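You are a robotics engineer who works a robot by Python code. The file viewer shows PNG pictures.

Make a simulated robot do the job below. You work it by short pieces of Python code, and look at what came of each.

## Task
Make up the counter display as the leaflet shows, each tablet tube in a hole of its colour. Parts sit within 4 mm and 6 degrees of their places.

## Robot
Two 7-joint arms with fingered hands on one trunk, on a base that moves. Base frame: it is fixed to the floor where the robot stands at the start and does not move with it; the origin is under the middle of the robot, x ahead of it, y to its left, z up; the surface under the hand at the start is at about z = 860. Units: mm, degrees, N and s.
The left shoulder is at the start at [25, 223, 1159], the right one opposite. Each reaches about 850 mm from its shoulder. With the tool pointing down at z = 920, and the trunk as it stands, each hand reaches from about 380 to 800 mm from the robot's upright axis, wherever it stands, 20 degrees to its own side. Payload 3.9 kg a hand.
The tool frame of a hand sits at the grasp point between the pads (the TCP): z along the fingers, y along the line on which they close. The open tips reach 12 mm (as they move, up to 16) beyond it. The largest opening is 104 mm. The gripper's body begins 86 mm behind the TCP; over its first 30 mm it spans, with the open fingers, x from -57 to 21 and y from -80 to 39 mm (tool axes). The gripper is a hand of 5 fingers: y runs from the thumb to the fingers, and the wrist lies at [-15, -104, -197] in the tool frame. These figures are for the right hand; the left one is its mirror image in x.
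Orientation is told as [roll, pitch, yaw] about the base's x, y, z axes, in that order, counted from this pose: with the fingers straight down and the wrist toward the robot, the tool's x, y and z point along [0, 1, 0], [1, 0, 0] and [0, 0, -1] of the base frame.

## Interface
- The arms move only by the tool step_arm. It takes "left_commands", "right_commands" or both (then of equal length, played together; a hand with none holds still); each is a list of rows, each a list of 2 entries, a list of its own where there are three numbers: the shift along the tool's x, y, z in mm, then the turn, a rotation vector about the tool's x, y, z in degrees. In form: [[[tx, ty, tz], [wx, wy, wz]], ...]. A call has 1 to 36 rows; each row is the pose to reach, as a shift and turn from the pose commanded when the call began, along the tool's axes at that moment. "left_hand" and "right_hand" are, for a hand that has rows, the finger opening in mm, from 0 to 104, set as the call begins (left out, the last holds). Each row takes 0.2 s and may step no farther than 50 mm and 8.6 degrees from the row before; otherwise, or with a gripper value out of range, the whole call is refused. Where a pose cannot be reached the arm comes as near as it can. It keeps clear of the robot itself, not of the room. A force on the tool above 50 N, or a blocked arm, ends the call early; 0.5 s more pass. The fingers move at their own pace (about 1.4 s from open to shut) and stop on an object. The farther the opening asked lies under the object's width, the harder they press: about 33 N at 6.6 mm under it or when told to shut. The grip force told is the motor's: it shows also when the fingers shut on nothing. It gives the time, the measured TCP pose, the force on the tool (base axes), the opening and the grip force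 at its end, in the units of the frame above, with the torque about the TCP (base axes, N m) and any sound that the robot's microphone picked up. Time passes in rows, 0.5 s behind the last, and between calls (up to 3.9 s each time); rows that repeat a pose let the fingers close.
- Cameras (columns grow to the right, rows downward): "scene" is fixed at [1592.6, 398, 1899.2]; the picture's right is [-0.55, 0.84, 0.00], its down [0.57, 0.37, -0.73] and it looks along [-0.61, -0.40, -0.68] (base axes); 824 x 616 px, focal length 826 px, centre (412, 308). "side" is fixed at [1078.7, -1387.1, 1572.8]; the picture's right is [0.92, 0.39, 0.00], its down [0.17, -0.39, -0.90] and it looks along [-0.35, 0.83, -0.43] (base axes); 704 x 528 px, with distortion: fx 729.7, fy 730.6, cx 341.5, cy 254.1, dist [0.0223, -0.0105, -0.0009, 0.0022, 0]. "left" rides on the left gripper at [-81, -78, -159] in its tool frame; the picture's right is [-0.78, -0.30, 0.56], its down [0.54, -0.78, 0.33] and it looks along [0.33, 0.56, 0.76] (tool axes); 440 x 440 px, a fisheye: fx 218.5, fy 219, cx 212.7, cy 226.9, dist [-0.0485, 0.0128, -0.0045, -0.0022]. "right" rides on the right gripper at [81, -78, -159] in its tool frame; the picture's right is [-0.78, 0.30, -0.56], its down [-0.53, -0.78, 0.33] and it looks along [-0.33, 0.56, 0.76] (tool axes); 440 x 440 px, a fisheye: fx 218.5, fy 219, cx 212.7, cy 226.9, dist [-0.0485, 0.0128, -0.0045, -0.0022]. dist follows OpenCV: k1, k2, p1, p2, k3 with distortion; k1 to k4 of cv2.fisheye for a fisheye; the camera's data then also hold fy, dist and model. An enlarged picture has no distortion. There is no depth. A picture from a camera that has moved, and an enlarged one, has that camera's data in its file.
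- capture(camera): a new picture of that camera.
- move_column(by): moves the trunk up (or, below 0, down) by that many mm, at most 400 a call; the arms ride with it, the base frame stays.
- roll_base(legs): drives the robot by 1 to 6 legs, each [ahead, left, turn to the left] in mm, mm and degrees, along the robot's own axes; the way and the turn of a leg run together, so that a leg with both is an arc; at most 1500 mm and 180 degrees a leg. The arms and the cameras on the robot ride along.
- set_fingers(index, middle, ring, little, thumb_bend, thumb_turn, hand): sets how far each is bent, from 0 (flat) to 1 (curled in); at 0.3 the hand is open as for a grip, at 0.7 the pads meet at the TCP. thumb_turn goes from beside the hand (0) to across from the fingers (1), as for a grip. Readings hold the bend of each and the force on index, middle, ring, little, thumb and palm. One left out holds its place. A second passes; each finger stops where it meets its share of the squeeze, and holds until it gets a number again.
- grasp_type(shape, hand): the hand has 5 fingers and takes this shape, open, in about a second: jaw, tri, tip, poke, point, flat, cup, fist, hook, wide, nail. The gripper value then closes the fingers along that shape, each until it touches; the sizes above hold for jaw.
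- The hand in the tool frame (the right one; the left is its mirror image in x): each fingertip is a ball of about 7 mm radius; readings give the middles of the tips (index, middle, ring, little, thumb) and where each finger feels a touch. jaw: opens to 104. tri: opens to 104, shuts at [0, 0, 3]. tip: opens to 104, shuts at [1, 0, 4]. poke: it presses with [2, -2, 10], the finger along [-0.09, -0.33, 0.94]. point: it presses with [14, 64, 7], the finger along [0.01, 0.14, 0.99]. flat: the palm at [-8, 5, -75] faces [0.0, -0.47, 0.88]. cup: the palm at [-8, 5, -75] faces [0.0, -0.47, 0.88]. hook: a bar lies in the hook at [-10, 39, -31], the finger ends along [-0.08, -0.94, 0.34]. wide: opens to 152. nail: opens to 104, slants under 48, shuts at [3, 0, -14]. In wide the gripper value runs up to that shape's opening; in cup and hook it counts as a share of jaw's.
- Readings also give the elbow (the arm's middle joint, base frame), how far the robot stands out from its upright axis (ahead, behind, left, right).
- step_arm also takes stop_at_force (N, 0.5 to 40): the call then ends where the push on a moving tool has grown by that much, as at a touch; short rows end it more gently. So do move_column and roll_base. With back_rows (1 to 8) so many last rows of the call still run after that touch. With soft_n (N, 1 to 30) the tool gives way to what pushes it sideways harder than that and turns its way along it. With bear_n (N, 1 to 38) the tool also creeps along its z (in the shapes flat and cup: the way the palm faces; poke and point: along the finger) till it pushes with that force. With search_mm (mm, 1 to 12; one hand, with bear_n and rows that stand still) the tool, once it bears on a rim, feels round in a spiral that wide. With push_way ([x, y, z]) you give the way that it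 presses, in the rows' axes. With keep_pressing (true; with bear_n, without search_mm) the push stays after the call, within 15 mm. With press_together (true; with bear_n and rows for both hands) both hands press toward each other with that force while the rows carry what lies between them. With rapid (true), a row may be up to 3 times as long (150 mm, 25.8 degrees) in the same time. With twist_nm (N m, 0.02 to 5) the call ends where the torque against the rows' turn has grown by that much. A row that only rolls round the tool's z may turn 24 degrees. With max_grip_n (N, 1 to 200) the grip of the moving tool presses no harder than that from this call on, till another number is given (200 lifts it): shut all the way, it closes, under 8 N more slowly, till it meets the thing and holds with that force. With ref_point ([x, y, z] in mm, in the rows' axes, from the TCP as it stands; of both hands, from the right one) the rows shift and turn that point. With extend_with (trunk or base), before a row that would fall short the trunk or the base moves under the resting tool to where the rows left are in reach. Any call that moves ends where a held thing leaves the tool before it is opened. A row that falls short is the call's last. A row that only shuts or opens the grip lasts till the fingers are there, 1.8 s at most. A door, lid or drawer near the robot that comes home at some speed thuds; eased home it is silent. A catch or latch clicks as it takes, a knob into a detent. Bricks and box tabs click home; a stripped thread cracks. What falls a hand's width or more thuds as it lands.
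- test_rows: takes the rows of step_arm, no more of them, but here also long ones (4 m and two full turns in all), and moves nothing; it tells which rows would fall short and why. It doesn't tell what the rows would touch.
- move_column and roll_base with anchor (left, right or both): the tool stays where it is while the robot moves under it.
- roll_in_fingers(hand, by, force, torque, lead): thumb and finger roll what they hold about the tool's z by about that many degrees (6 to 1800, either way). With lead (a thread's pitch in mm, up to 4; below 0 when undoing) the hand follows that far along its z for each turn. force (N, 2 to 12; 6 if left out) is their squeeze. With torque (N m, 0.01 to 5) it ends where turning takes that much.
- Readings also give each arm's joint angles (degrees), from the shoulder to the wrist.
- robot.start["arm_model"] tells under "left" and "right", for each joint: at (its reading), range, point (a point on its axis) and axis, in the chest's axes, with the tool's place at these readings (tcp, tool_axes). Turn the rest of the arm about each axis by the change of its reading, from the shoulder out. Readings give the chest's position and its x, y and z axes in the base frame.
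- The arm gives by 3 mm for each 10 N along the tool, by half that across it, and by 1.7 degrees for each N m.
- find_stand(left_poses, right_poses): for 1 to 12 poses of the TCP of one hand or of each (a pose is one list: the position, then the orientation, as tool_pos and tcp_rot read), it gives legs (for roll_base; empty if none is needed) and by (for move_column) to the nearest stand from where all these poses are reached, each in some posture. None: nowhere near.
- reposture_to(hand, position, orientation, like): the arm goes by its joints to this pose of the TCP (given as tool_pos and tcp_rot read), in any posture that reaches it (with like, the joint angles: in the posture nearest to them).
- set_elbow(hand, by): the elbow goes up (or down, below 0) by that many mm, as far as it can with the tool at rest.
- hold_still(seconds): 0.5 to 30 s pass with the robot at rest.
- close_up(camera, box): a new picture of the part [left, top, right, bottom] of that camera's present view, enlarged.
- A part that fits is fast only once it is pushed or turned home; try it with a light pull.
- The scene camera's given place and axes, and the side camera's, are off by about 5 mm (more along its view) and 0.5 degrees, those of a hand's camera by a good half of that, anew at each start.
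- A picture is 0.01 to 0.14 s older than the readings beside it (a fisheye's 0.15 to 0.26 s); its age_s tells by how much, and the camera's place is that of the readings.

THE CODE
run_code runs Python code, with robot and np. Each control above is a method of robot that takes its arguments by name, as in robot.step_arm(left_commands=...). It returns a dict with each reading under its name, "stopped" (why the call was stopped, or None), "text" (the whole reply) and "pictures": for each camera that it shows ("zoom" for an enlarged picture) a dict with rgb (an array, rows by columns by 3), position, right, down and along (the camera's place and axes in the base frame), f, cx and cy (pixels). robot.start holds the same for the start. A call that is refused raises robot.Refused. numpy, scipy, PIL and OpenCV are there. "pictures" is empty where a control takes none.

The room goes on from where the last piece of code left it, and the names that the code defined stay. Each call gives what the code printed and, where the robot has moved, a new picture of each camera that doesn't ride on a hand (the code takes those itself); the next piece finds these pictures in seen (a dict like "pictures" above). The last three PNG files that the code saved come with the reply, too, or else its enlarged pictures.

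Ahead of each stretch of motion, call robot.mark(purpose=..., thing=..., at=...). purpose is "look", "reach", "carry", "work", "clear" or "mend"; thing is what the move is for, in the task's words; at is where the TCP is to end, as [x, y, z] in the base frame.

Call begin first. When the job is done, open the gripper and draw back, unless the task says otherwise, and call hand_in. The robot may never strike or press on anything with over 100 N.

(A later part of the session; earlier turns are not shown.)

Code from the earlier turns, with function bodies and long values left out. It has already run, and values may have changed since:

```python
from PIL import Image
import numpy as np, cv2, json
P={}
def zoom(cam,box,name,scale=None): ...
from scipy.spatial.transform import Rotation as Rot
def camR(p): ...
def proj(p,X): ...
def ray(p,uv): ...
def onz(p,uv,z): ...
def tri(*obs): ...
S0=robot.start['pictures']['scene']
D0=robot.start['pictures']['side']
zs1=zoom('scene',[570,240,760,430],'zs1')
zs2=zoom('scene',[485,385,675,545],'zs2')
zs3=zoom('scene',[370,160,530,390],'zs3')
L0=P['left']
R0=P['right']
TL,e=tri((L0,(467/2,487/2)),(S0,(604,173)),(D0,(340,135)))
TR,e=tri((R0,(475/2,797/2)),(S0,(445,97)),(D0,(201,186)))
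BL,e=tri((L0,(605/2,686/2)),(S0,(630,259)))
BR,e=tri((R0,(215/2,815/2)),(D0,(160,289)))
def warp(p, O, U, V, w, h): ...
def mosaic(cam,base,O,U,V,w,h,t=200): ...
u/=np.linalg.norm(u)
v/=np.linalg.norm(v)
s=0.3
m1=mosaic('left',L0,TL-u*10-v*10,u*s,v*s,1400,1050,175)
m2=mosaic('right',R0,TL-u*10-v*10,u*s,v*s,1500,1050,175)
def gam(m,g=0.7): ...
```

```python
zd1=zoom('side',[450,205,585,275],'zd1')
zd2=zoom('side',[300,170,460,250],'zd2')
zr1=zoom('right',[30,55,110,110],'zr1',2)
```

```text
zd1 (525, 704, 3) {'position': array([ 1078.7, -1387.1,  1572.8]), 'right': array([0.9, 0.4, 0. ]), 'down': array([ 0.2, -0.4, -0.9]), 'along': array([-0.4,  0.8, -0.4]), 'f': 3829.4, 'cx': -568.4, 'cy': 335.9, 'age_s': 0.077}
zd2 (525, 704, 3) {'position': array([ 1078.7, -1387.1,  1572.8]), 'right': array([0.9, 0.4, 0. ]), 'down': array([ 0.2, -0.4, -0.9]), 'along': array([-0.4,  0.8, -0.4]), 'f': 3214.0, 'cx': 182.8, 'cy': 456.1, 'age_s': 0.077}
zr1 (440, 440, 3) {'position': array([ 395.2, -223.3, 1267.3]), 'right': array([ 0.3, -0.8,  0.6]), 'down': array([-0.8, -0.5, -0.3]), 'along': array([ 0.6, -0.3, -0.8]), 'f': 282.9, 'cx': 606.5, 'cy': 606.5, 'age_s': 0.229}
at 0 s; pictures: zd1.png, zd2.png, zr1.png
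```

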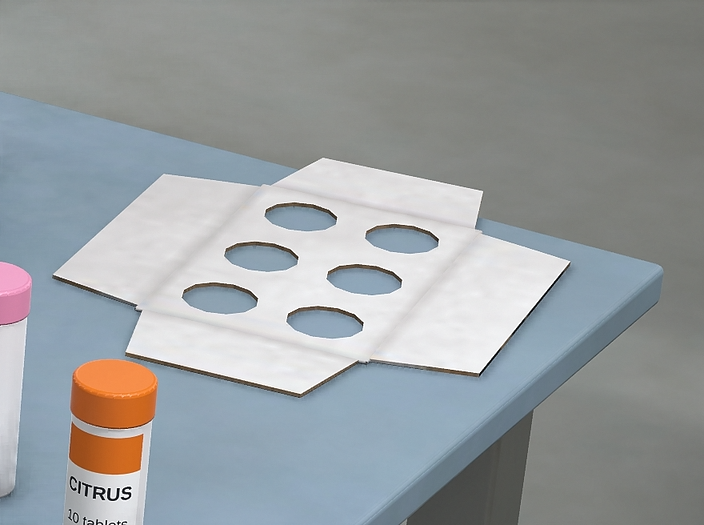

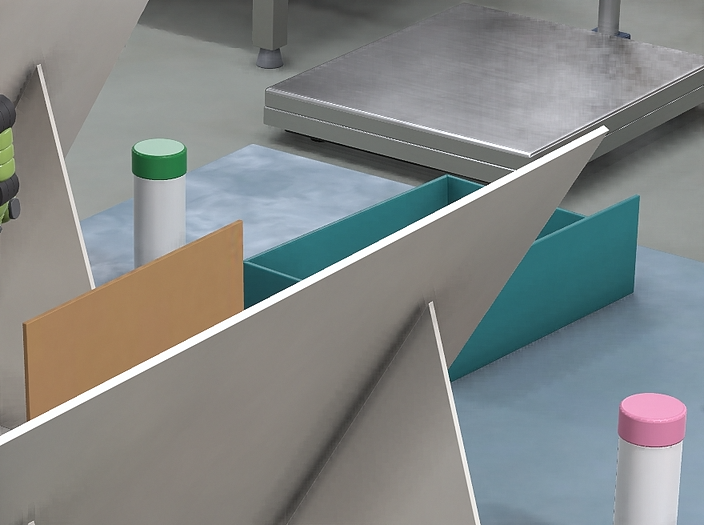

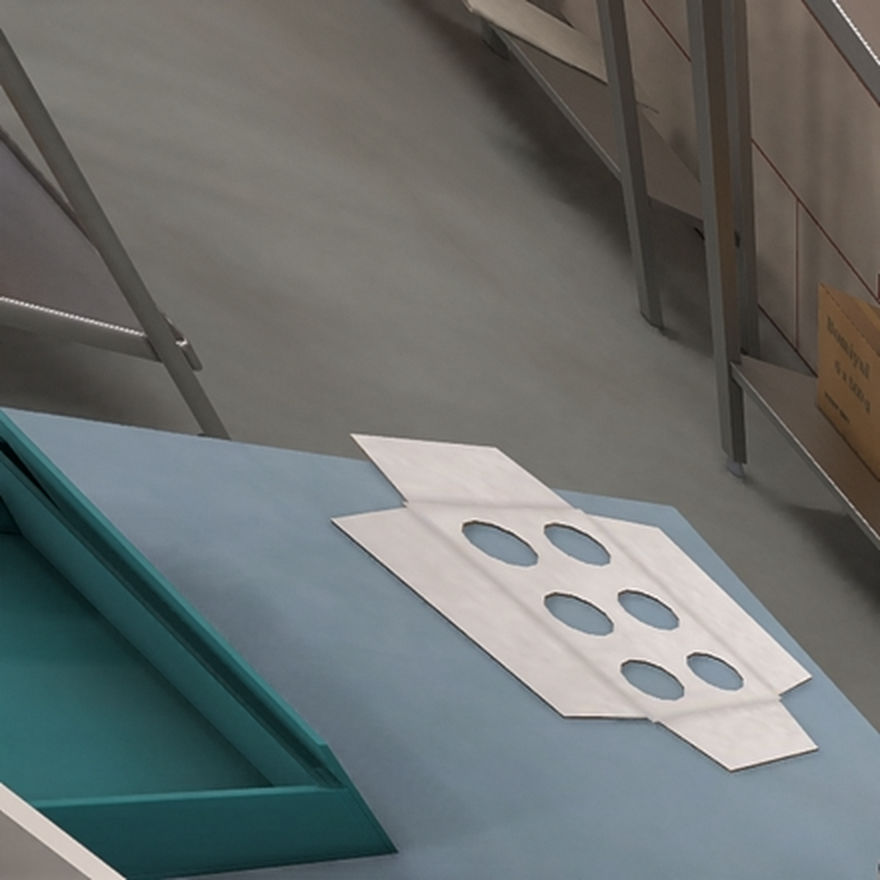

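```python
zl1=zoom('left',[165,155,235,225],'zl1',2)
zl2=zoom('left',[240,105,300,180],'zl2',2)
zl3=zoom('left',[305,125,400,215],'zl3',2)
```

```text
zl1 (440, 440, 3) {'position': array([ 357.4,  -30.3, 1326.3]), 'right': array([-0.3, -0.8, -0.6]), 'down': array([-0.8,  0.5, -0.3]), 'along': array([ 0.6,  0.3, -0.8]), 'f': 1292.7, 'cx': 300.8, 'cy': 451.1, 'age_s': 0.163}
zl2 (440, 440, 3) {'position': array([ 357.4,  -30.3, 1326.3]), 'right': array([-0.3, -0.8, -0.6]), 'down': array([-0.8,  0.5, -0.3]), 'along': array([ 0.6,  0.3, -0.8]), 'f': 946.1, 'cx': -73.0, 'cy': 647.4, 'age_s': 0.163}
zl3 (440, 440, 3) {'position': array([ 357.4,  -30.3, 1326.3]), 'right': array([-0.3, -0.8, -0.6]), 'down': array([-0.8,  0.5, -0.3]), 'along': array([ 0.6,  0.3, -0.8]), 'f': 449.8, 'cx': -204.6, 'cy': 407.8, 'age_s': 0.163}
at 0 s; pictures: zl1.png, zl2.png, zl3.png
```

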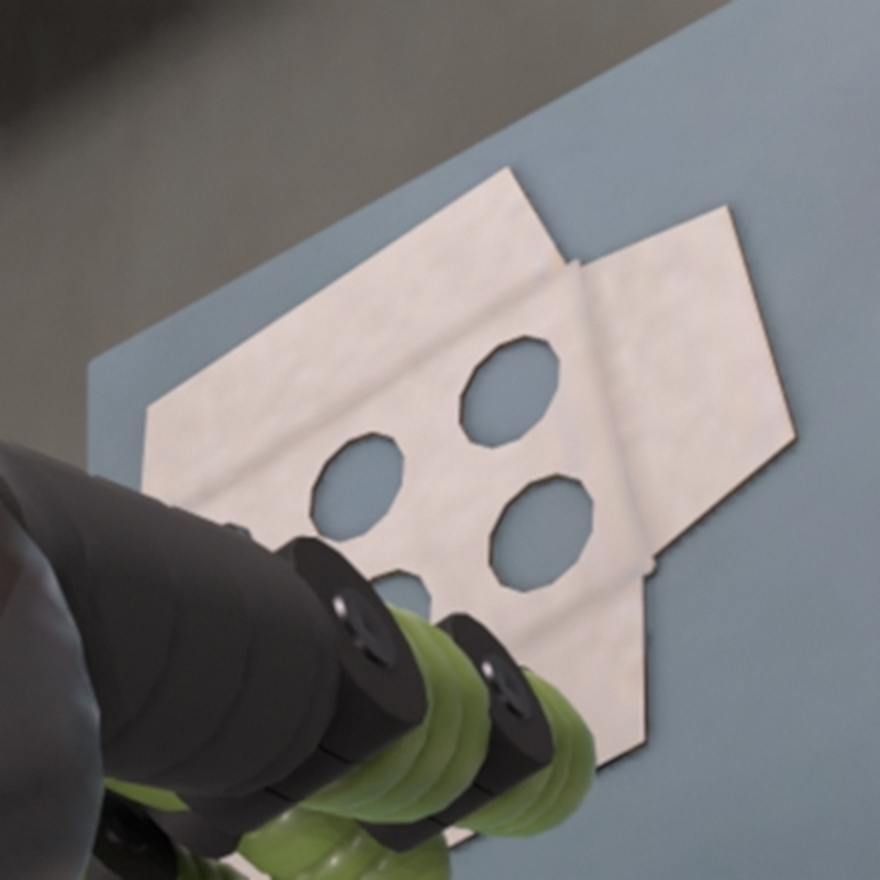

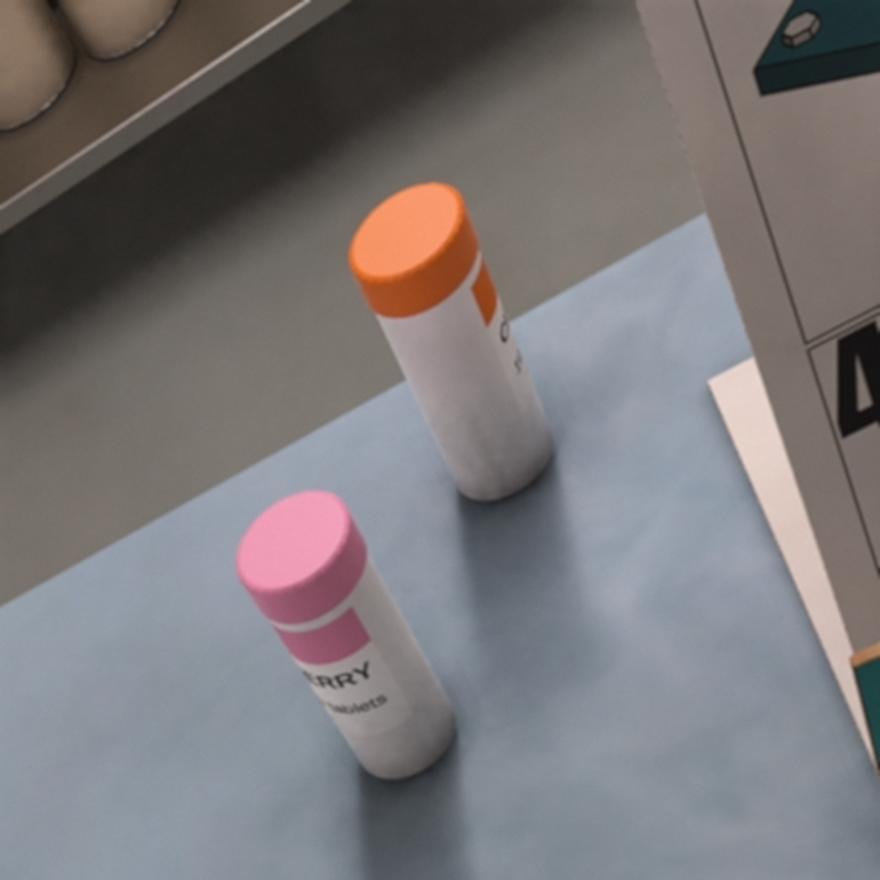

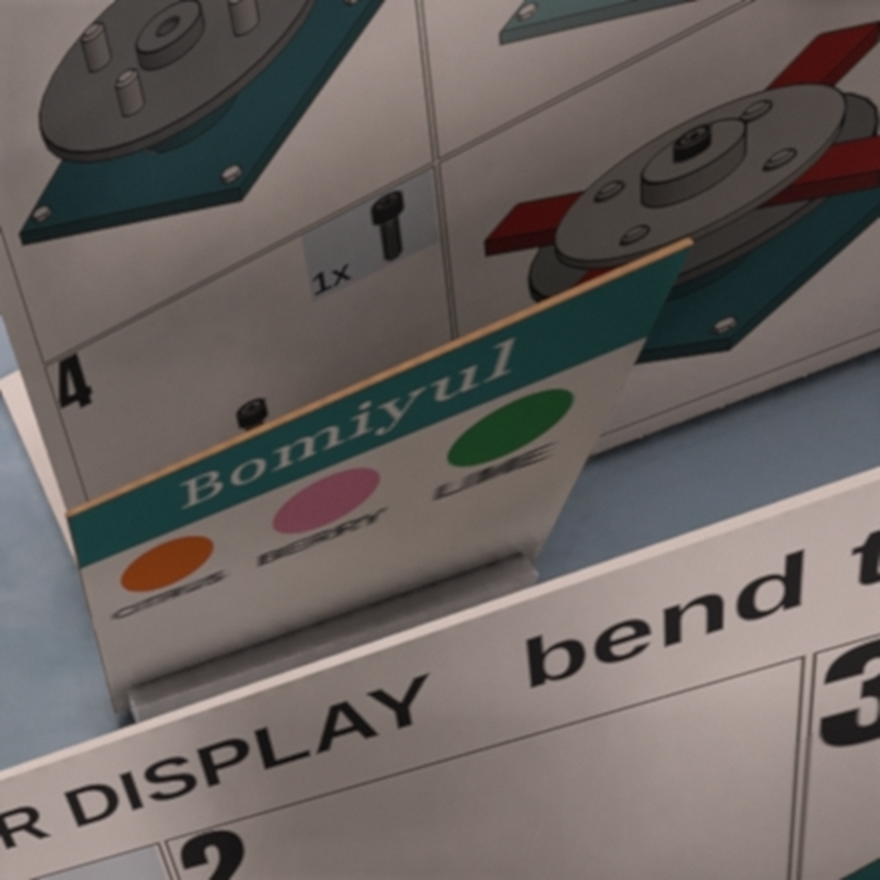

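```python
zs4=zoom('scene',[125,130,290,240],'zs4')
zd3=zoom('side',[170,370,330,470],'zd3')
zr2=zoom('right',[65,90,170,265],'zr2',2)
```

```text
zs4 (616, 824, 3) {'position': array([1592.6,  398. , 1899.2]), 'right': array([-0.5,  0.8,  0. ]), 'down': array([ 0.6,  0.4, -0.7]), 'along': array([-0.6, -0.4, -0.7]), 'f': 4126.3, 'cx': 1433.3, 'cy': 922.3, 'age_s': 0.062}
zd3 (525, 704, 3) {'position': array([ 1078.7, -1387.1,  1572.8]), 'right': array([0.9, 0.4, 0. ]), 'down': array([ 0.2, -0.4, -0.9]), 'along': array([-0.4,  0.8, -0.4]), 'f': 3210.6, 'cx': 754.7, 'cy': -466.5, 'age_s': 0.077}
zr2 (440, 440, 3) {'position': array([ 395.2, -223.3, 1267.3]), 'right': array([ 0.3, -0.8,  0.6]), 'down': array([-0.8, -0.5, -0.3]), 'along': array([ 0.6, -0.3, -0.8]), 'f': 372.7, 'cx': 451.7, 'cy': 359.4, 'age_s': 0.229}
at 0 s; pictures: zs4.png, zd3.png, zr2.png
```

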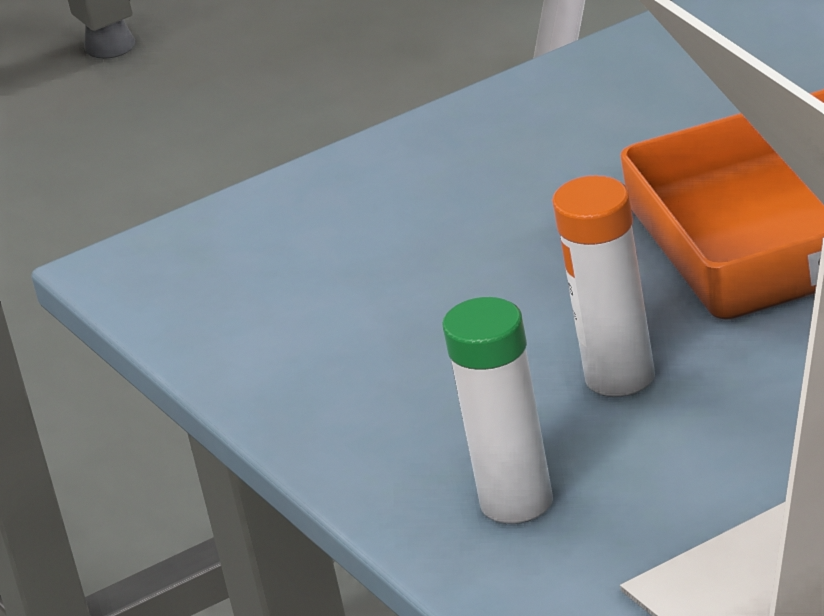

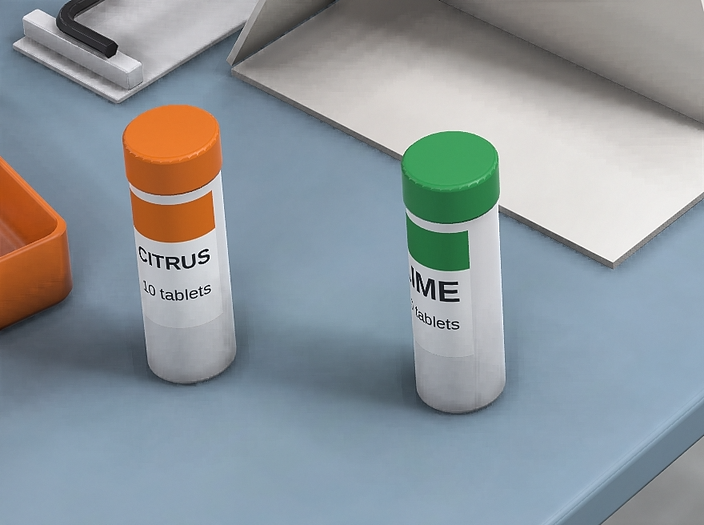

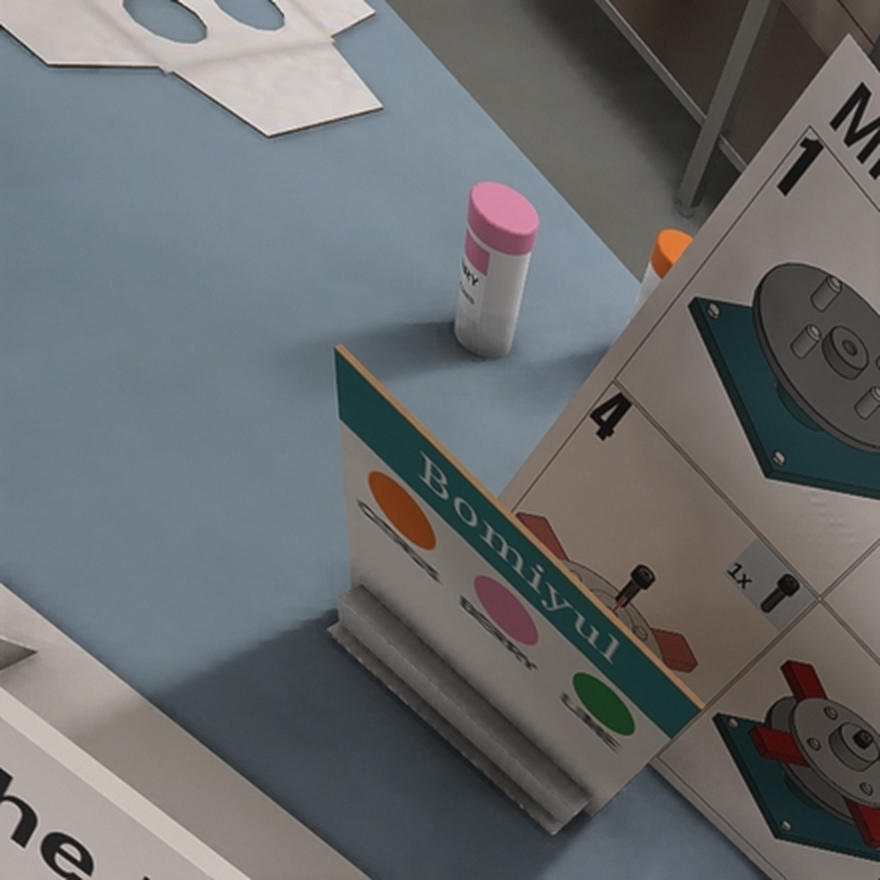

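```python
zs5=zoom('scene',[350,85,490,190],'zs5')
zd4=zoom('side',[60,245,220,375],'zd4')
zd5=zoom('side',[400,225,520,320],'zd5')
```

```text
zs5 (616, 824, 3) {'position': array([1592.6,  398. , 1899.2]), 'right': array([-0.5,  0.8,  0. ]), 'down': array([ 0.6,  0.4, -0.7]), 'along': array([-0.6, -0.4, -0.7]), 'f': 4847.4, 'cx': 365.1, 'cy': 1308.3, 'age_s': 0.062}
zd4 (525, 704, 3) {'position': array([ 1078.7, -1387.1,  1572.8]), 'right': array([0.9, 0.4, 0. ]), 'down': array([ 0.2, -0.4, -0.9]), 'along': array([-0.4,  0.8, -0.4]), 'f': 2949.0, 'cx': 1166.0, 'cy': 36.6, 'age_s': 0.077}
zd5 (525, 704, 3) {'position': array([ 1078.7, -1387.1,  1572.8]), 'right': array([0.9, 0.4, 0. ]), 'down': array([ 0.2, -0.4, -0.9]), 'along': array([-0.4,  0.8, -0.4]), 'f': 4038.6, 'cx': -302.5, 'cy': 160.7, 'age_s': 0.077}
at 0 s; pictures: zs5.png, zd4.png, zd5.png
```

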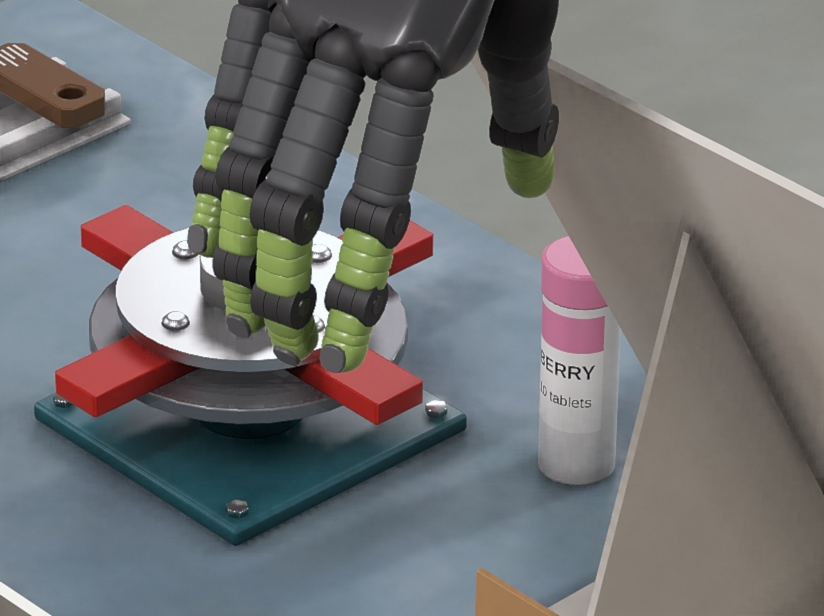

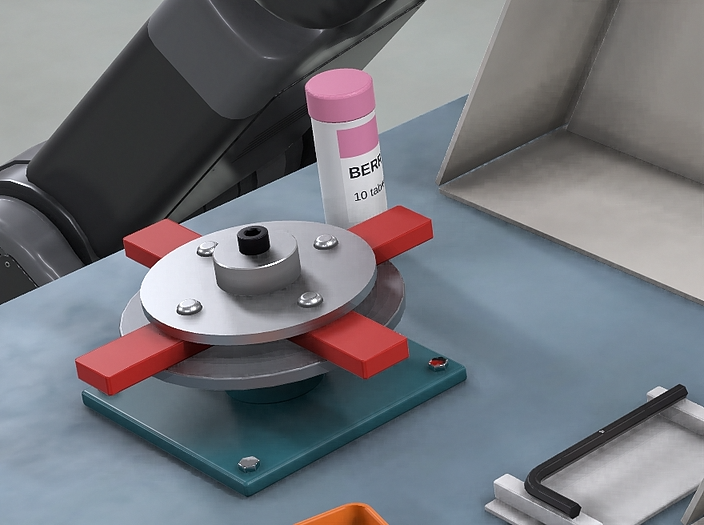

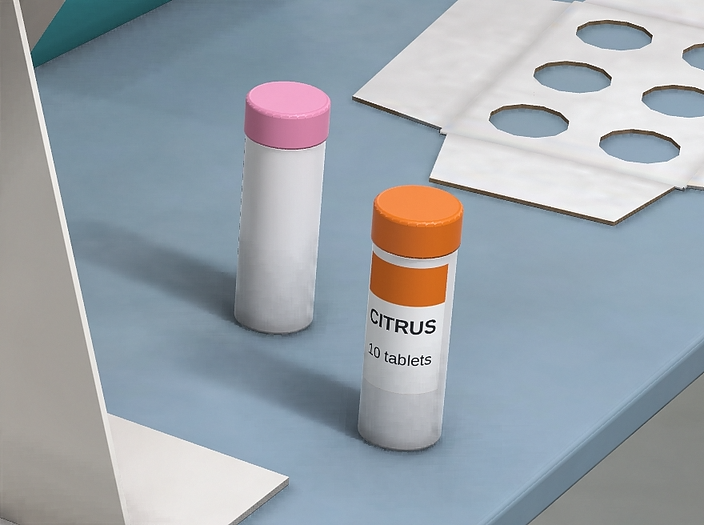

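```python
from scipy.optimize import least_squares
h=lambda a,b:(a/2,b/2)
OBS=[] # (name, group, pic, uv)
def add(name,*l):
    for g,p,uv in l: OBS.append((name,g,p,np.array(uv,float)))
S,D,L,R='scene','side','left','right'
add('iA-',(S,zs2,(393,90)),(D,zd1,(53,275)),(R,zr1,h(563,715)),(L,zl1,h(645,742)))
add('iA+',(S,zs2,(676,259)),(D,zd1,(164,174)),(R,zr1,h(331,520)))
add('iB-',(S,zs2,(735,433)),(D,zd1,(323,158)),(R,zr1,h(351,434)))
add('iB+',(S,zs2,(632,568)),(D,zd1,(483,190)),(R,zr1,h(497,448)))
add('iC+',(S,zs2,(413,581)),(D,zd1,(570,262)),(R,zr1,h(668,532)),(L,zl1,h(148,407)))
add('iC-',(S,zs2,(119,381)),(D,zd1,(479,373)),(R,zr1,h(812,679)),(L,zl1,h(508,167)))
add('iD-',(S,zs2,(199,100)),(D,zd1,(126,352)),(R,zr1,h(730,768)),(L,zl1,h(795,437)))
add('iD+',(S,zs2,(89,213)),(D,zd1,(301,394)),(R,zr1,h(818,748)),(L,zl1,h(726,206)))
add('d--',(S,zs2,(306,137)),(D,zd1,(134,305)),(L,zl1,h(655,568)))
add('d-+',(S,zs2,(650,347)),(D,zd1,(263,184)))
add('d++',(S,zs2,(510,522)),(D,zd1,(484,231)))
add('d+-',(S,zs2,(159,291)),(D,zd1,(366,362)),(L,zl1,h(577,260)))
add('h--',(S,zs2,(326,213)),(D,zd1,(220,298)),(L,zl1,h(541,532)),(R,zr1,h(652,679)))
add('h-0',(S,zs2,(435,281)),(D,zd1,(261,256)),(R,zr1,h(578,613)))
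add('h-+',(S,zs2,(549,353)),(D,zd1,(301,216)),(R,zr1,h(499,543)))
add('h+-',(S,zs2,(258,286)),(D,zd1,(325,322)),(L,zl1,h(509,391)),(R,zr1,h(714,671)))
add('h+0',(S,zs2,(369,357)),(D,zd1,(364,279)),(L,zl1,h(356,486)),(R,zr1,h(648,608)))
add('h++',(S,zs2,(484,432)),(D,zd1,(402,238)),(R,zr1,h(577,544)))
add('P1',(S,zs3,(440,453)),(D,zd5,(288,98)),(L,zl2,h(295,541)),(R,zr2,h(504,207)))
add('O1',(S,zs3,(287,474)),(D,zd5,(418,203)),(L,zl2,h(408,231)))
add('G1',(S,zs1,(437,73)),(D,zd2,(159,147)))
add('O2',(S,zs4,(591,196)),(D,zd3,(171,132)))
add('G2',(S,zs4,(483,319)),(D,zd3,(450,159)))
add('P2',(S,zs5,(578,257)),(D,zd4,(339,83)))
add('cardL',(S,zs3,(525,159)),(D,zd2,(241,220)),(L,zl3,h(68,514)),(R,zr2,h(339,346)))
add('cardR',(S,zs3,(363,60)),(D,zd2,(26,322)),(L,zl3,h(691,241)),(R,zr2,h(705,708)))
add('tBL',(S,zs1,(473,484)),(D,zd2,(639,195)))
add('tBLb',(S,zs1,(447,561)),(D,zd2,(634,293)))
add('tFL',(S,zs1,(635,387)),(D,zd2,(448,175)))
add('tFR',(S,zs1,(351,192)),(D,zd2,(245,261)))
add('tBR',(S,zs1,(186,270)),(R,zr1,h(327,745)))
add('tBRb',(S,zs1,(168,349)),(R,zr1,h(398,852)))
add('st2R',(S,zs4,(621,585)),(D,zd3,(614,263)))
add('st2L',(S,zs3,(245,513)),(D,zd5,(288,478)),(L,zl2,h(708,382)))
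add('rot',(S,zs5,(236,509)),(D,zd4,(438,361)))
add('tabFL',(S,S0,(580,562)),(D,zd1,(661,267)),(L,zl1,h(89,364)),(R,zr1,h(672,506)))
add('tabNL',(S,S0,(813,342)),(D,zd2,(252,144)))
CORR={g:np.zeros(6) for g in (S,D,L,R)}
def corr(p,g,c=None):
    c=CORR[g] if c is None else c
    Rm=camR(p);U_,_,Vt=np.linalg.svd(Rm);Rm=U_@Vt
    q=dict(p);q['position']=np.array(p['position'])+Rm@c[:3]
    R2=Rm@Rot.from_rotvec(np.radians(c[3:])).as_matrix()
    q['right'],q['down'],q['along']=R2.T
    return q
def bundle(OBS,extra=None,verbose=True):
    names=sorted({o[0] for o in OBS});idx={n:i for i,n in enumerate(names)}
    X0=np.array([tri(*[(corr(p,g),uv) for n2,g,p,uv in OBS if n2==n])[0] for n in names])
    G=[S,D,L,R]
    sig={S:[4,4,7,.4,.4,.4],D:[4,4,7,.4,.4,.4],L:[2,2,3,.25,.25,.25],R:[2,2,3,.25,.25,.25]}
    def f(x):
        C={g:x[6*i:6*i+6] for i,g in enumerate(G)};X=x[24:].reshape(-1,3);r=[]
        cache={}
        for n,g,p,uv in OBS:
            k=(id(p),g)
            if k not in cache: cache[k]=corr(p,g,C[g])
            q=cache[k];o,d=ray(q,uv);w=X[idx[n]]-o
            r.extend((w-d*(w@d))/(0.5 if p['f']>1000 or g in(L,R) else 2.0))
        for g in G: r.extend(C[g]/np.array(sig[g]))
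        if extra: r.extend(extra({n:X[idx[n]] for n in names}))
        return np.array(r)
    s=least_squares(f,np.r_[np.concatenate([CORR[g] for g in G]),X0.ravel()],loss='soft_l1')
    for i,g in enumerate(G): CORR[g]=s.x[6*i:6*i+6]
    X=s.x[24:].reshape(-1,3);res=s.fun[:3*len(OBS)].reshape(-1,3)
    if verbose:
        for g in G: print(g,np.round(CORR[g],2).tolist())
        for n in names: print(n,X[idx[n]],[round(float(np.linalg.norm(res[i]))*.5,1) for i,o in enumerate(OBS) if o[0]==n])
    return {n:X[idx[n]] for n in names}
def ex0(X):
    t=np.array([X[n][2] for n in ['P1','O1','G1','O2','G2','P2']]);
    i=np.array([X[n][2] for n in X if n[0] in 'idh' and n[1] in 'ABCD+-'])
    return list((t-t.mean())/0.5)+list((i-i.mean())/0.7)+[(X['st2R'][2]-X['st2L'][2])/.5,(X['cardL'][2]-X['cardR'][2])/.5]
PT=bundle(OBS,ex0)
```

```text
scene [4.24, 0.82, 3.59, -0.31, 0.08, 0.22]
side [-3.02, -0.7, -0.17, -0.15, -0.12, -0.19]
left [-1.94, -0.32, 0.6, -0.27, 0.23, -0.05]
right [0.96, 0.81, 3.27, -0.07, -0.03, 0.06]
G1 [396.6 173.1 953.7] [0.4, 0.3]
G2 [ 659.3 -656.   953.8] [0.0, 0.0]
O1 [ 811.4 -124.6  953.8] [0.4, 0.3, 0.4]
O2 [ 569.9 -678.8  953.8] [0.1, 0.1]
P1 [745.7 -56.5 953.7] [0.4, 0.2, 0.6, 0.5]
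P2 [ 228.3 -393.8  953.8] [0.1, 0.0]
cardL [ 559.3 -107.3 1035.8] [0.5, 0.3, 0.1, 0.2]
cardR [ 520.5 -254.6 1035.5] [0.4, 0.2, 0.1, 0.5]
d++ [890.7 273.5 864.8] [0.7, 0.7]
d+- [867.6 114.7 864.4] [0.1, 0.2, 0.1]
d-+ [787.  287.7 864.5] [0.1, 0.1]
d-- [764.5 129.1 864.7] [0.9, 1.0, 0.1]
h++ [858.5 249.4 864.8] [0.2, 0.3, 0.1]
h+- [844.  146.6 864.6] [0.3, 0.0, 0.3, 0.6]
h+0 [851.3 197.9 865. ] [0.1, 0.3, 0.2, 0.5]
h-+ [811.  256.1 864.7] [0.4, 0.3, 0.4]
h-- [796.6 153.3 864.7] [0.1, 0.2, 0.3, 0.4]
h-0 [803.7 204.6 864.8] [0.3, 0.0, 0.3]
iA+ [741.3 280.5 864.5] [0.0, 0.2, 0.3]
iA- [722.6 148.6 864.4] [0.1, 0.2, 0.2, 0.2]
iB+ [883.6 318.7 865.1] [0.2, 0.6, 0.5]
iB- [806.8 329.6 864.7] [0.1, 0.2, 0.1]
iC+ [932.6 253.4 864.9] [0.5, 0.2, 5.6, 0.3]
iC- [913.6 121.6 864.4] [0.1, 0.4, 1.5, 0.3]
iD+ [848.8  72.7 864.5] [0.1, 0.2, 0.3, 0.2]
iD- [772.   83.3 864.8] [0.4, 0.3, 0.8, 0.3]
rot [ 334.1 -476.6  873. ] [0.4, 0.4]
st2L [ 784.8 -175.9  865.6] [1.1, 0.7, 0.6]
st2R [ 680.1 -581.8  865.5] [0.2, 0.2]
tBL [643.6 288.4 922.3] [0.1, 0.1]
tBLb [643.6 288.2 863. ] [1.1, 1.1]
tBR [582.6 111.8 922.2] [0.6, 0.6]
tBRb [582.9 111.5 863.4] [0.1, 0.1]
tFL [514.8 332.5 900.4] [0.3, 0.3]
tFR [455.2 156.8 901.2] [0.7, 0.7]
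tabFL [970.  271.7 861.7] [0.6, 0.3, 0.2, 0.5]
tabNL [348.7 433.5 862. ] [1.2, 0.2]
at 0 s; pictures: none, as the robot has not moved
```

```python
ZT=862.5
T0=np.array([970,271.7,0]);eu=np.array([970-348.7,271.7-433.5,0]);eu/=np.linalg.norm(eu);ev=np.array([-eu[1],eu[0],0]);ez=np.array([0,0,1.])
def toT(X): X=np.array(X,float);return np.array([(X-T0)@eu,(X-T0)@ev,X[2]])
def frT(u,v,z): return T0+eu*u+ev*v+ez*z
print(np.degrees(np.arctan2(eu[1],eu[0])))
for n in ['G1','G2','O1','O2','P1','P2','cardL','cardR','tBL','tBR','tFL','tFR','iA+','iA-','iB+','iB-','iC+','iC-','iD+','iD-','st2L','st2R']: print(n,toT(PT[n]))
print('stand1',toT(TL),toT(TR),toT(BL),toT(BR),'robot',toT([0,0,0]))
Sc=corr(S0,S);Dc=corr(D0,D);Lc=corr(L0,L);Rc=corr(R0,R)
for n,uv,z in [('scale',(360,171),90),('scale',(421,185),90),('scale',(464,166),90),('trolley',(591,319),0),('trolley',(689,356),0),('leg',(510,518),0),('leg',(360,442),0),('bench',(413,176),0),('bench',(597,127),0)]:
    print(n,toT(onz(Dc,uv,z)))
for n,uv,z in [('legNL',(668,590),0),('legFR',(226,429),0),('stool',(272,363),0),('stool',(210,320),0),('tabFR',(133,179),ZT),('tabNR',(360,84),ZT)]:
    print(n,toT(onz(Sc,uv,z)))
ims=[]
for p in (Sc,Dc,Lc):
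    ims.append(warp(p,frT(1500,2000,0),-ev*6,-eu*6,650,600))
Image.fromarray(np.hstack(ims)).save('floor.png')
zb=zoom('scene',[560,0,824,330],'zb')
zh=zoom('side',[180,0,380,215],'zh')
```

```text
-14.59684540754521
G1 [-530.  -239.9  953.7]
G2 [ -66.9 -976.1  953.8]
O1 [ -53.6 -423.4  953.8]
O2 [ -147.7 -1020.6   953.8]
P1 [-134.3 -374.1  953.7]
P2 [-550.  -830.9  953.8]
cardL [-302.  -470.2 1035.8]
cardR [-302.4 -622.6 1035.5]
tBL [-320.1  -66.1  922.3]
tBR [-334.6 -252.4  922.2]
tFL [-455.8  -55.9  900.4]
tFR [-469.2 -240.9  901.2]
iA+ [-223.5  -49.1  864.5]
iA- [-208.4 -181.4  864.4]
iB+ [-95.4  23.7 865.1]
iB- [-172.5   14.9  864.7]
iC+ [-31.5 -27.2 864.9]
iC- [ -16.7 -159.5  864.4]
iD+ [ -67.1 -223.2  864.5]
iD- [-144.2 -232.2  864.8]
st2L [ -66.5 -479.8  865.6]
st2R [ -65.4 -899.   865.5]
stand1 [-427.5 -354.4 1133.2] [-430.4 -749.7 1125.9] [-574.8 -355.6  879.8] [-567.3 -766.2  876.1] robot [-870.2 -507.4    0. ]
scale [-2021.4  1900.7    90. ]
scale [-1588.9  1919.1    90. ]
scale [-1560.2  2380.7    90. ]
trolley [-278.2 1177.     0. ]
trolley [ 121.1 1134.4    0. ]
leg [-51.7 -51.5   0. ]
leg [-580.6  -52.1    0. ]
bench [-1847.4  2242.7     0. ]
bench [-1331.   4095.1     0. ]
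legNL [-575.2  -43.3    0. ]
legFR [  -48.7 -1202.      0. ]
stool [ -299.6 -1327.1     0. ]
stool [ -261.2 -1625.1     0. ]
tabFR [   -1.5 -1256.    862.5]
tabNR [ -643.7 -1249.7   862.5]
zb (616, 824, 3) {'position': array([1592.6,  398. , 1899.2]), 'right': array([-0.5,  0.8,  0. ]), 'down': array([ 0.6,  0.4, -0.7]), 'along': array([-0.6, -0.4, -0.7]), 'f': 1542.3, 'cx': 54.9, 'cy': 574.9, 'age_s': 0.062}
zh (525, 704, 3) {'position': array([ 1078.7, -1387.1,  1572.8]), 'right': array([0.9, 0.4, 0. ]), 'down': array([ 0.2, -0.4, -0.9]), 'along': array([-0.4,  0.8, -0.4]), 'f': 1789.6, 'cx': 502.8, 'cy': 620.3, 'age_s': 0.077}
at 0 s; pictures: floor.png, zb.png, zh.png
```

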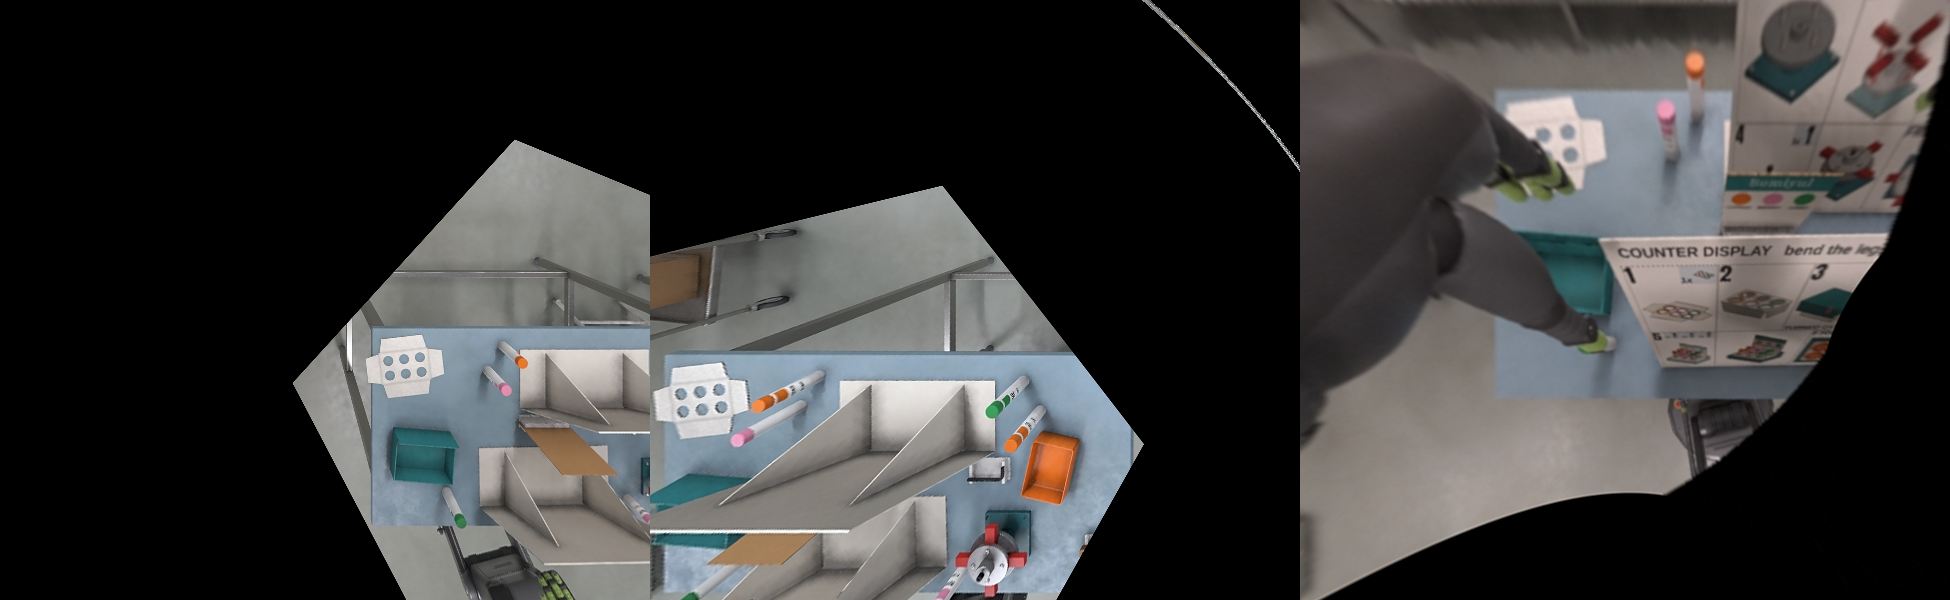

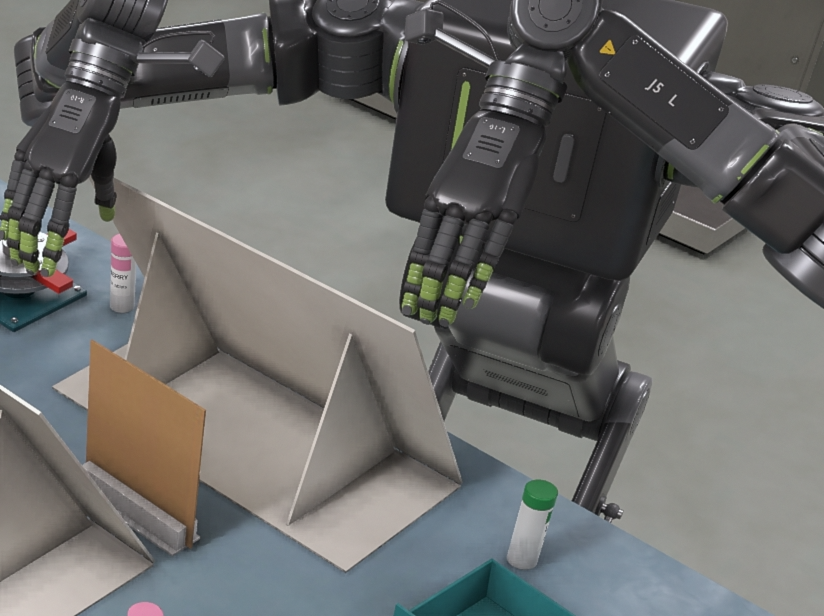

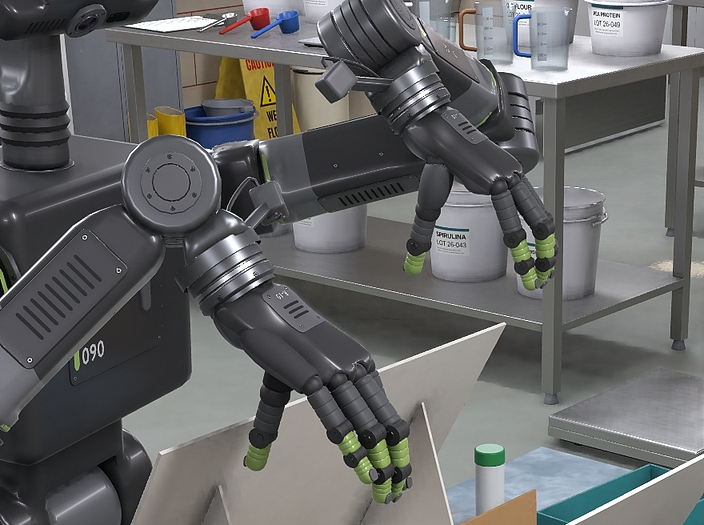

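```python
from scipy.spatial.transform import Slerp
AM=robot.start['arm_model']
Rz0=np.array([[0,1,0],[1,0,0],[0,0,-1.]]).T
def rpy2R(r): return Rot.from_euler('xyz',r,degrees=True).as_matrix()@Rz0
def R2rpy(Rm): return Rot.from_matrix(Rm@Rz0.T).as_euler('xyz',degrees=True)
def rv(ax,deg): ax=np.array(ax,float);return Rot.from_rotvec(ax/np.linalg.norm(ax)*np.radians(deg)).as_matrix()
def ortho(M): U_,_,Vt=np.linalg.svd(M);return U_@Vt
def fk(hd,q):
    m=AM[hd];Rm=np.eye(3);t=np.zeros(3);pts=[];axs=[]
    for i in range(7):
        a=np.array(m['axis'][i]);p=np.array(m['point'][i])
        pts.append(Rm@p+t);axs.append(Rm@a)
        Ri=rv(a,q[i]-m['at'][i]);t=t+Rm@(p-Ri@p);Rm=Rm@Ri
    return Rm@np.array(m['tcp'])+t,Rm@ortho(np.array(m['tool_axes']).T),np.array(pts),np.array(axs)
ST=dict(robot.start)
def chest(st=None):
    st=st or ST;return np.array(st['chest position']),ortho(np.array(st['chest axes']).T)
def ik(hd,pos,Rm,ch,q0,it=60,w=0.02):
    cp,cR=ch;pt=cR.T@(pos-cp);Rt=cR.T@Rm;q=np.array(q0,float);rg=np.array(AM[hd]['range']);mid=rg.mean(1);hw=(rg[:,1]-rg[:,0])/2
    for k in range(it):
        p,Rq,pts,axs=fk(hd,q)
        e=np.r_[(pt-p)/300,Rot.from_matrix(Rt@Rq.T).as_rotvec()]
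        J=np.vstack([np.cross(axs,p-pts).T/300,axs.T])
        Jp=J.T@np.linalg.inv(J@J.T+1e-3*np.eye(6))
        g=-((q-mid)/hw)**5*w*5
        dq=Jp@e+(np.eye(7)-Jp@J)@g*(k<it-8)
        n=np.abs(dq).max();dq*=min(1,0.3/max(n,1e-9))
        q=np.clip(q+np.degrees(dq),rg[:,0]+1,rg[:,1]-1)
    p,Rq,pts,axs=fk(hd,q)
    return q,np.linalg.norm(pt-p),np.degrees(Rot.from_matrix(Rt@Rq.T).magnitude()),(cR@pts.T).T+cp
def pose(hd,st=None):
    st=st or ST;return np.array(st[hd+'_tool_pos'],float),rpy2R(st[hd+'_tcp_rot'])
def torows(p0,R0_,poses):
    return [[(R0_.T@(p-p0)).round(2).tolist(),np.degrees(Rot.from_matrix(R0_.T@Rm).as_rotvec()).round(3).tolist()] for p,Rm in poses]
H0=np.degrees(np.arctan2(eu[1],eu[0]))
def toolR(yawT,pitch=0,roll=0):
    # yawT: direction of tool y in the table frame (0 = +u); pitch>0 lifts the fingers forward
    return rv(ez,H0+yawT)@rv([0,1,0],-pitch)@rv([1,0,0],roll)@Rz0
def chest_at(u,v,hT,dz=0):
    cp,cR=chest(robot.start);Rb=rv(ez,H0+hT);return frT(u,v,0)+Rb@cp+ez*dz,Rb@cR
TIPF={'right':np.array([-11,106,-19.]),'left':np.array([11,106,-19.])}
def flatpose(hd,X,yawT,phi):
    Rm=toolR(yawT,28-phi);return X-Rm@TIPF[hd],Rm
def rep(hd,ps,ch,q0=None):
    q=q0 if q0 is not None else AM[hd]['at']
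    for n,(p,Rm) in ps:
        q,e,a,pts=ik(hd,p,Rm,ch,q)
        print('  ',hd,n,q.round(0),'err %.0f %.0f'%(e,a),'elbow',(ch[1].T@(pts[3]-ch[0])).round(0),'wrist',(ch[1].T@(pts[5]-ch[0])).round(0))
for st in [(130,480,-110),(250,450,-125),(330,380,-135),(60,520,-100)]:
    ch=chest_at(*st);print(st)
    rep('left',[('B0',flatpose('left',frT(-62,25,850),-95,15)),('B1',flatpose('left',frT(-62,-25,895),-95,15)),('C0',flatpose('left',frT(25,-90,850),-175,15)),('C1',flatpose('left',frT(-25,-90,895),-175,15))],ch)
    rep('right',[('press0',flatpose('right',frT(-120,-104,871),0,70)),('press',flatpose('right',frT(-62,-90,871),0,70))]+[('rot%d'%a,(frT(-62+52*np.cos(np.radians(a)),-90+52*np.sin(np.radians(a)),895),toolR(a))) for a in (0,-45,-90,-135,-180)],ch)
```

```text
(130, 480, -110)
   left B0 [  69.    1. -103.  103.   20. -109.  116.] err 0 0 elbow [ 343.  209. -122.] wrist [ 278.  -83. -169.]
   left B1 [  77.    5. -100.  103.   26. -105.  112.] err 0 0 elbow [357. 232. -79.] wrist [ 322.  -66. -121.]
   left C0 [  94.   47. -126.   85.  -17.   23.   93.] err 0 0 elbow [274. 453.   3.] wrist [ 494.  321. -158.]
   left C1 [  94.   44. -117.   87.  -39.   24.  118.] err 0 0 elbow [285. 440.   9.] wrist [ 508.  274. -112.]
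   right press0 [  92.  -14.  -83.    3.  -99.   86. -171.] err 85 102 elbow [ 351. -124.   15.] wrist [646. -55.  25.]
   right press [  92.  -18.  -90.    3.  -94.   88. -171.] err 66 98 elbow [ 343. -101.   11.] wrist [633. -10.  20.]
   right rot0 [  85.  -15.  -64.   10.  -81.   84. -171.] err 88 97 elbow [ 349. -117.  -15.] wrist [632.  -8. -23.]
   right rot-45 [  82.   -0.  -74.   38.  -90.   59. -171.] err 29 43 elbow [ 363. -202.  -41.] wrist [617. -37. -31.]
   right rot-90 [  91.    6. -101.   57. -109.   49. -139.] err 0 0 elbow [ 366. -234.    5.] wrist [573. -16. -37.]
   right rot-135 [  93.   -1. -106.   53. -118.   73.  -92.] err 0 0 elbow [ 366. -199.   15.] wrist [563.  24. -38.]
   right rot-180 [  91.  -12. -108.   32. -110.   95.  -65.] err 0 0 elbow [ 354. -133.    2.] wrist [585.  60. -37.]
(250, 450, -125)
   left B0 [  72.   -7. -102.   85.   29. -109.  123.] err 0 0 elbow [ 345.  166. -101.] wrist [ 335. -130. -166.]
   left B1 [  81.   -2. -102.   88.   36. -105.  121.] err 0 0 elbow [361. 195. -53.] wrist [ 373. -101. -118.]
   left C0 [ 101.   51. -137.   99.   10.    3.   77.] err 0 0 elbow [256. 469.  27.] wrist [ 439.  317. -161.]
   left C1 [ 109.   42. -141.   98.   12.    2.   85.] err 0 0 elbow [282. 433.  69.] wrist [ 465.  276. -114.]
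   right press0 [  92.  -19.  -79.    4.  -99.   84. -171.] err 141 112 elbow [342. -99.  18.] wrist [628.   0.  30.]
   right press [  92.  -14.  -87.   20.  -95.   86. -170.] err 103 102 elbow [ 352. -125.   13.] wrist [614.  26.  26.]
   right rot0 [  85.  -19.  -62.    9.  -82.   90. -171.] err 112 108 elbow [ 343. -100.  -14.] wrist [622.  18. -24.]
   right rot-45 [  84.  -16.  -63.   11.  -87.   66. -171.] err 57 71 elbow [ 347. -113.  -21.] wrist [627.   3. -32.]
   right rot-90 [  87.   -6.  -93.   35.  -96.   47. -171.] err 0 1 elbow [ 362. -170.  -15.] wrist [603.  13. -36.]
   right rot-135 [  91.   -9. -103.   37. -115.   62. -113.] err 0 0 elbow [ 359. -151.   -0.] wrist [583.  50. -37.]
   right rot-180 [  88.  -22. -104.   12. -116.   84.  -85.] err 23 2 elbow [335. -81. -16.] wrist [596.  70. -37.]
(330, 380, -135)
   left B0 [  72.  -16. -101.   69.   33. -110.  126.] err 0 0 elbow [332. 115. -99.] wrist [ 360. -179. -164.]
   left B1 [  82.  -10. -103.   75.   42. -108.  125.] err 0 0 elbow [354. 149. -49.] wrist [ 393. -144. -117.]
   left C0 [  82.   59. -112.  112.   28.  -20.   54.] err 0 0 elbow [220. 496. -31.] wrist [ 385.  279. -163.]
   left C1 [ 76.  54. -95. 109.  48. -30.  35.] err 0 0 elbow [239. 479. -50.] wrist [ 418.  243. -117.]
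   right press0 [  91.  -12.  -79.   22. -101.   83. -170.] err 147 113 elbow [ 355. -136.    8.] wrist [618.  13.  29.]
   right press [  92.  -12.  -86.   24.  -95.   86. -171.] err 99 109 elbow [ 355. -135.   12.] wrist [613.  23.  26.]
   right rot0 [  88.  -20.  -62.    6.  -82.   95. -171.] err 115 116 elbow [339. -91.  -2.] wrist [620.  24.  -9.]
   right rot-45 [  87.  -21.  -60.    3.  -86.   72. -171.] err 77 83 elbow [339. -89.  -6.] wrist [622.  16. -25.]
   right rot-90 [  87.   -4.  -92.   39.  -91.   48. -171.] err 8 12 elbow [ 364. -181.  -17.] wrist [599.   9. -36.]
   right rot-135 [  91.   -5. -103.   45. -114.   58. -118.] err 0 0 elbow [ 363. -173.    4.] wrist [573.  42. -37.]
   right rot-180 [  90.  -16. -105.   29. -116.   82.  -85.] err 0 0 elbow [ 348. -111.   -4.] wrist [578.  83. -37.]
(60, 520, -100)
   left B0 [  64.    8.  -98.  107.   11. -102.  103.] err 0 0 elbow [ 332.  248. -145.] wrist [ 286.  -50. -168.]
   left B1 [ 68.  10. -91. 105.  16. -99.  95.] err 0 0 elbow [ 342.  261. -119.] wrist [ 333.  -42. -121.]
   left C0 [  85.   37. -114.   63.  -22.   43.   91.] err 0 0 elbow [310. 406. -30.] wrist [ 569.  311. -154.]
   left C1 [  84.   35. -100.   66.  -41.   44.  109.] err 0 0 elbow [316. 397. -33.] wrist [ 576.  261. -108.]
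   right press0 [  91.   -3.  -83.   20. -100.   88. -171.] err 82 86 elbow [ 365. -185.   10.] wrist [650. -85.  26.]
   right press [  92.   -7.  -90.   20.  -94.   89. -171.] err 60 82 elbow [ 361. -163.   11.] wrist [640. -43.  20.]
   right rot0 [  85.  -12.  -62.   10.  -82.   81. -171.] err 83 92 elbow [ 355. -137.  -15.] wrist [644. -47. -23.]
   right rot-45 [  83.    3.  -78.   38.  -90.   55. -171.] err 23 35 elbow [ 365. -219.  -35.] wrist [625. -64. -32.]
   right rot-90 [  91.    6. -102.   53. -111.   52. -132.] err 0 0 elbow [ 366. -238.    5.] wrist [589. -37. -36.]
   right rot-135 [  93.   -1. -106.   47. -117.   75.  -89.] err 0 0 elbow [ 366. -197.   11.] wrist [586.   5. -37.]
   right rot-180 [  87.  -20. -105.    8. -113.   95.  -71.] err 0 0 elbow [338. -89. -18.] wrist [614.  36. -35.]
at 0 s; pictures: none, as the robot has not moved
```

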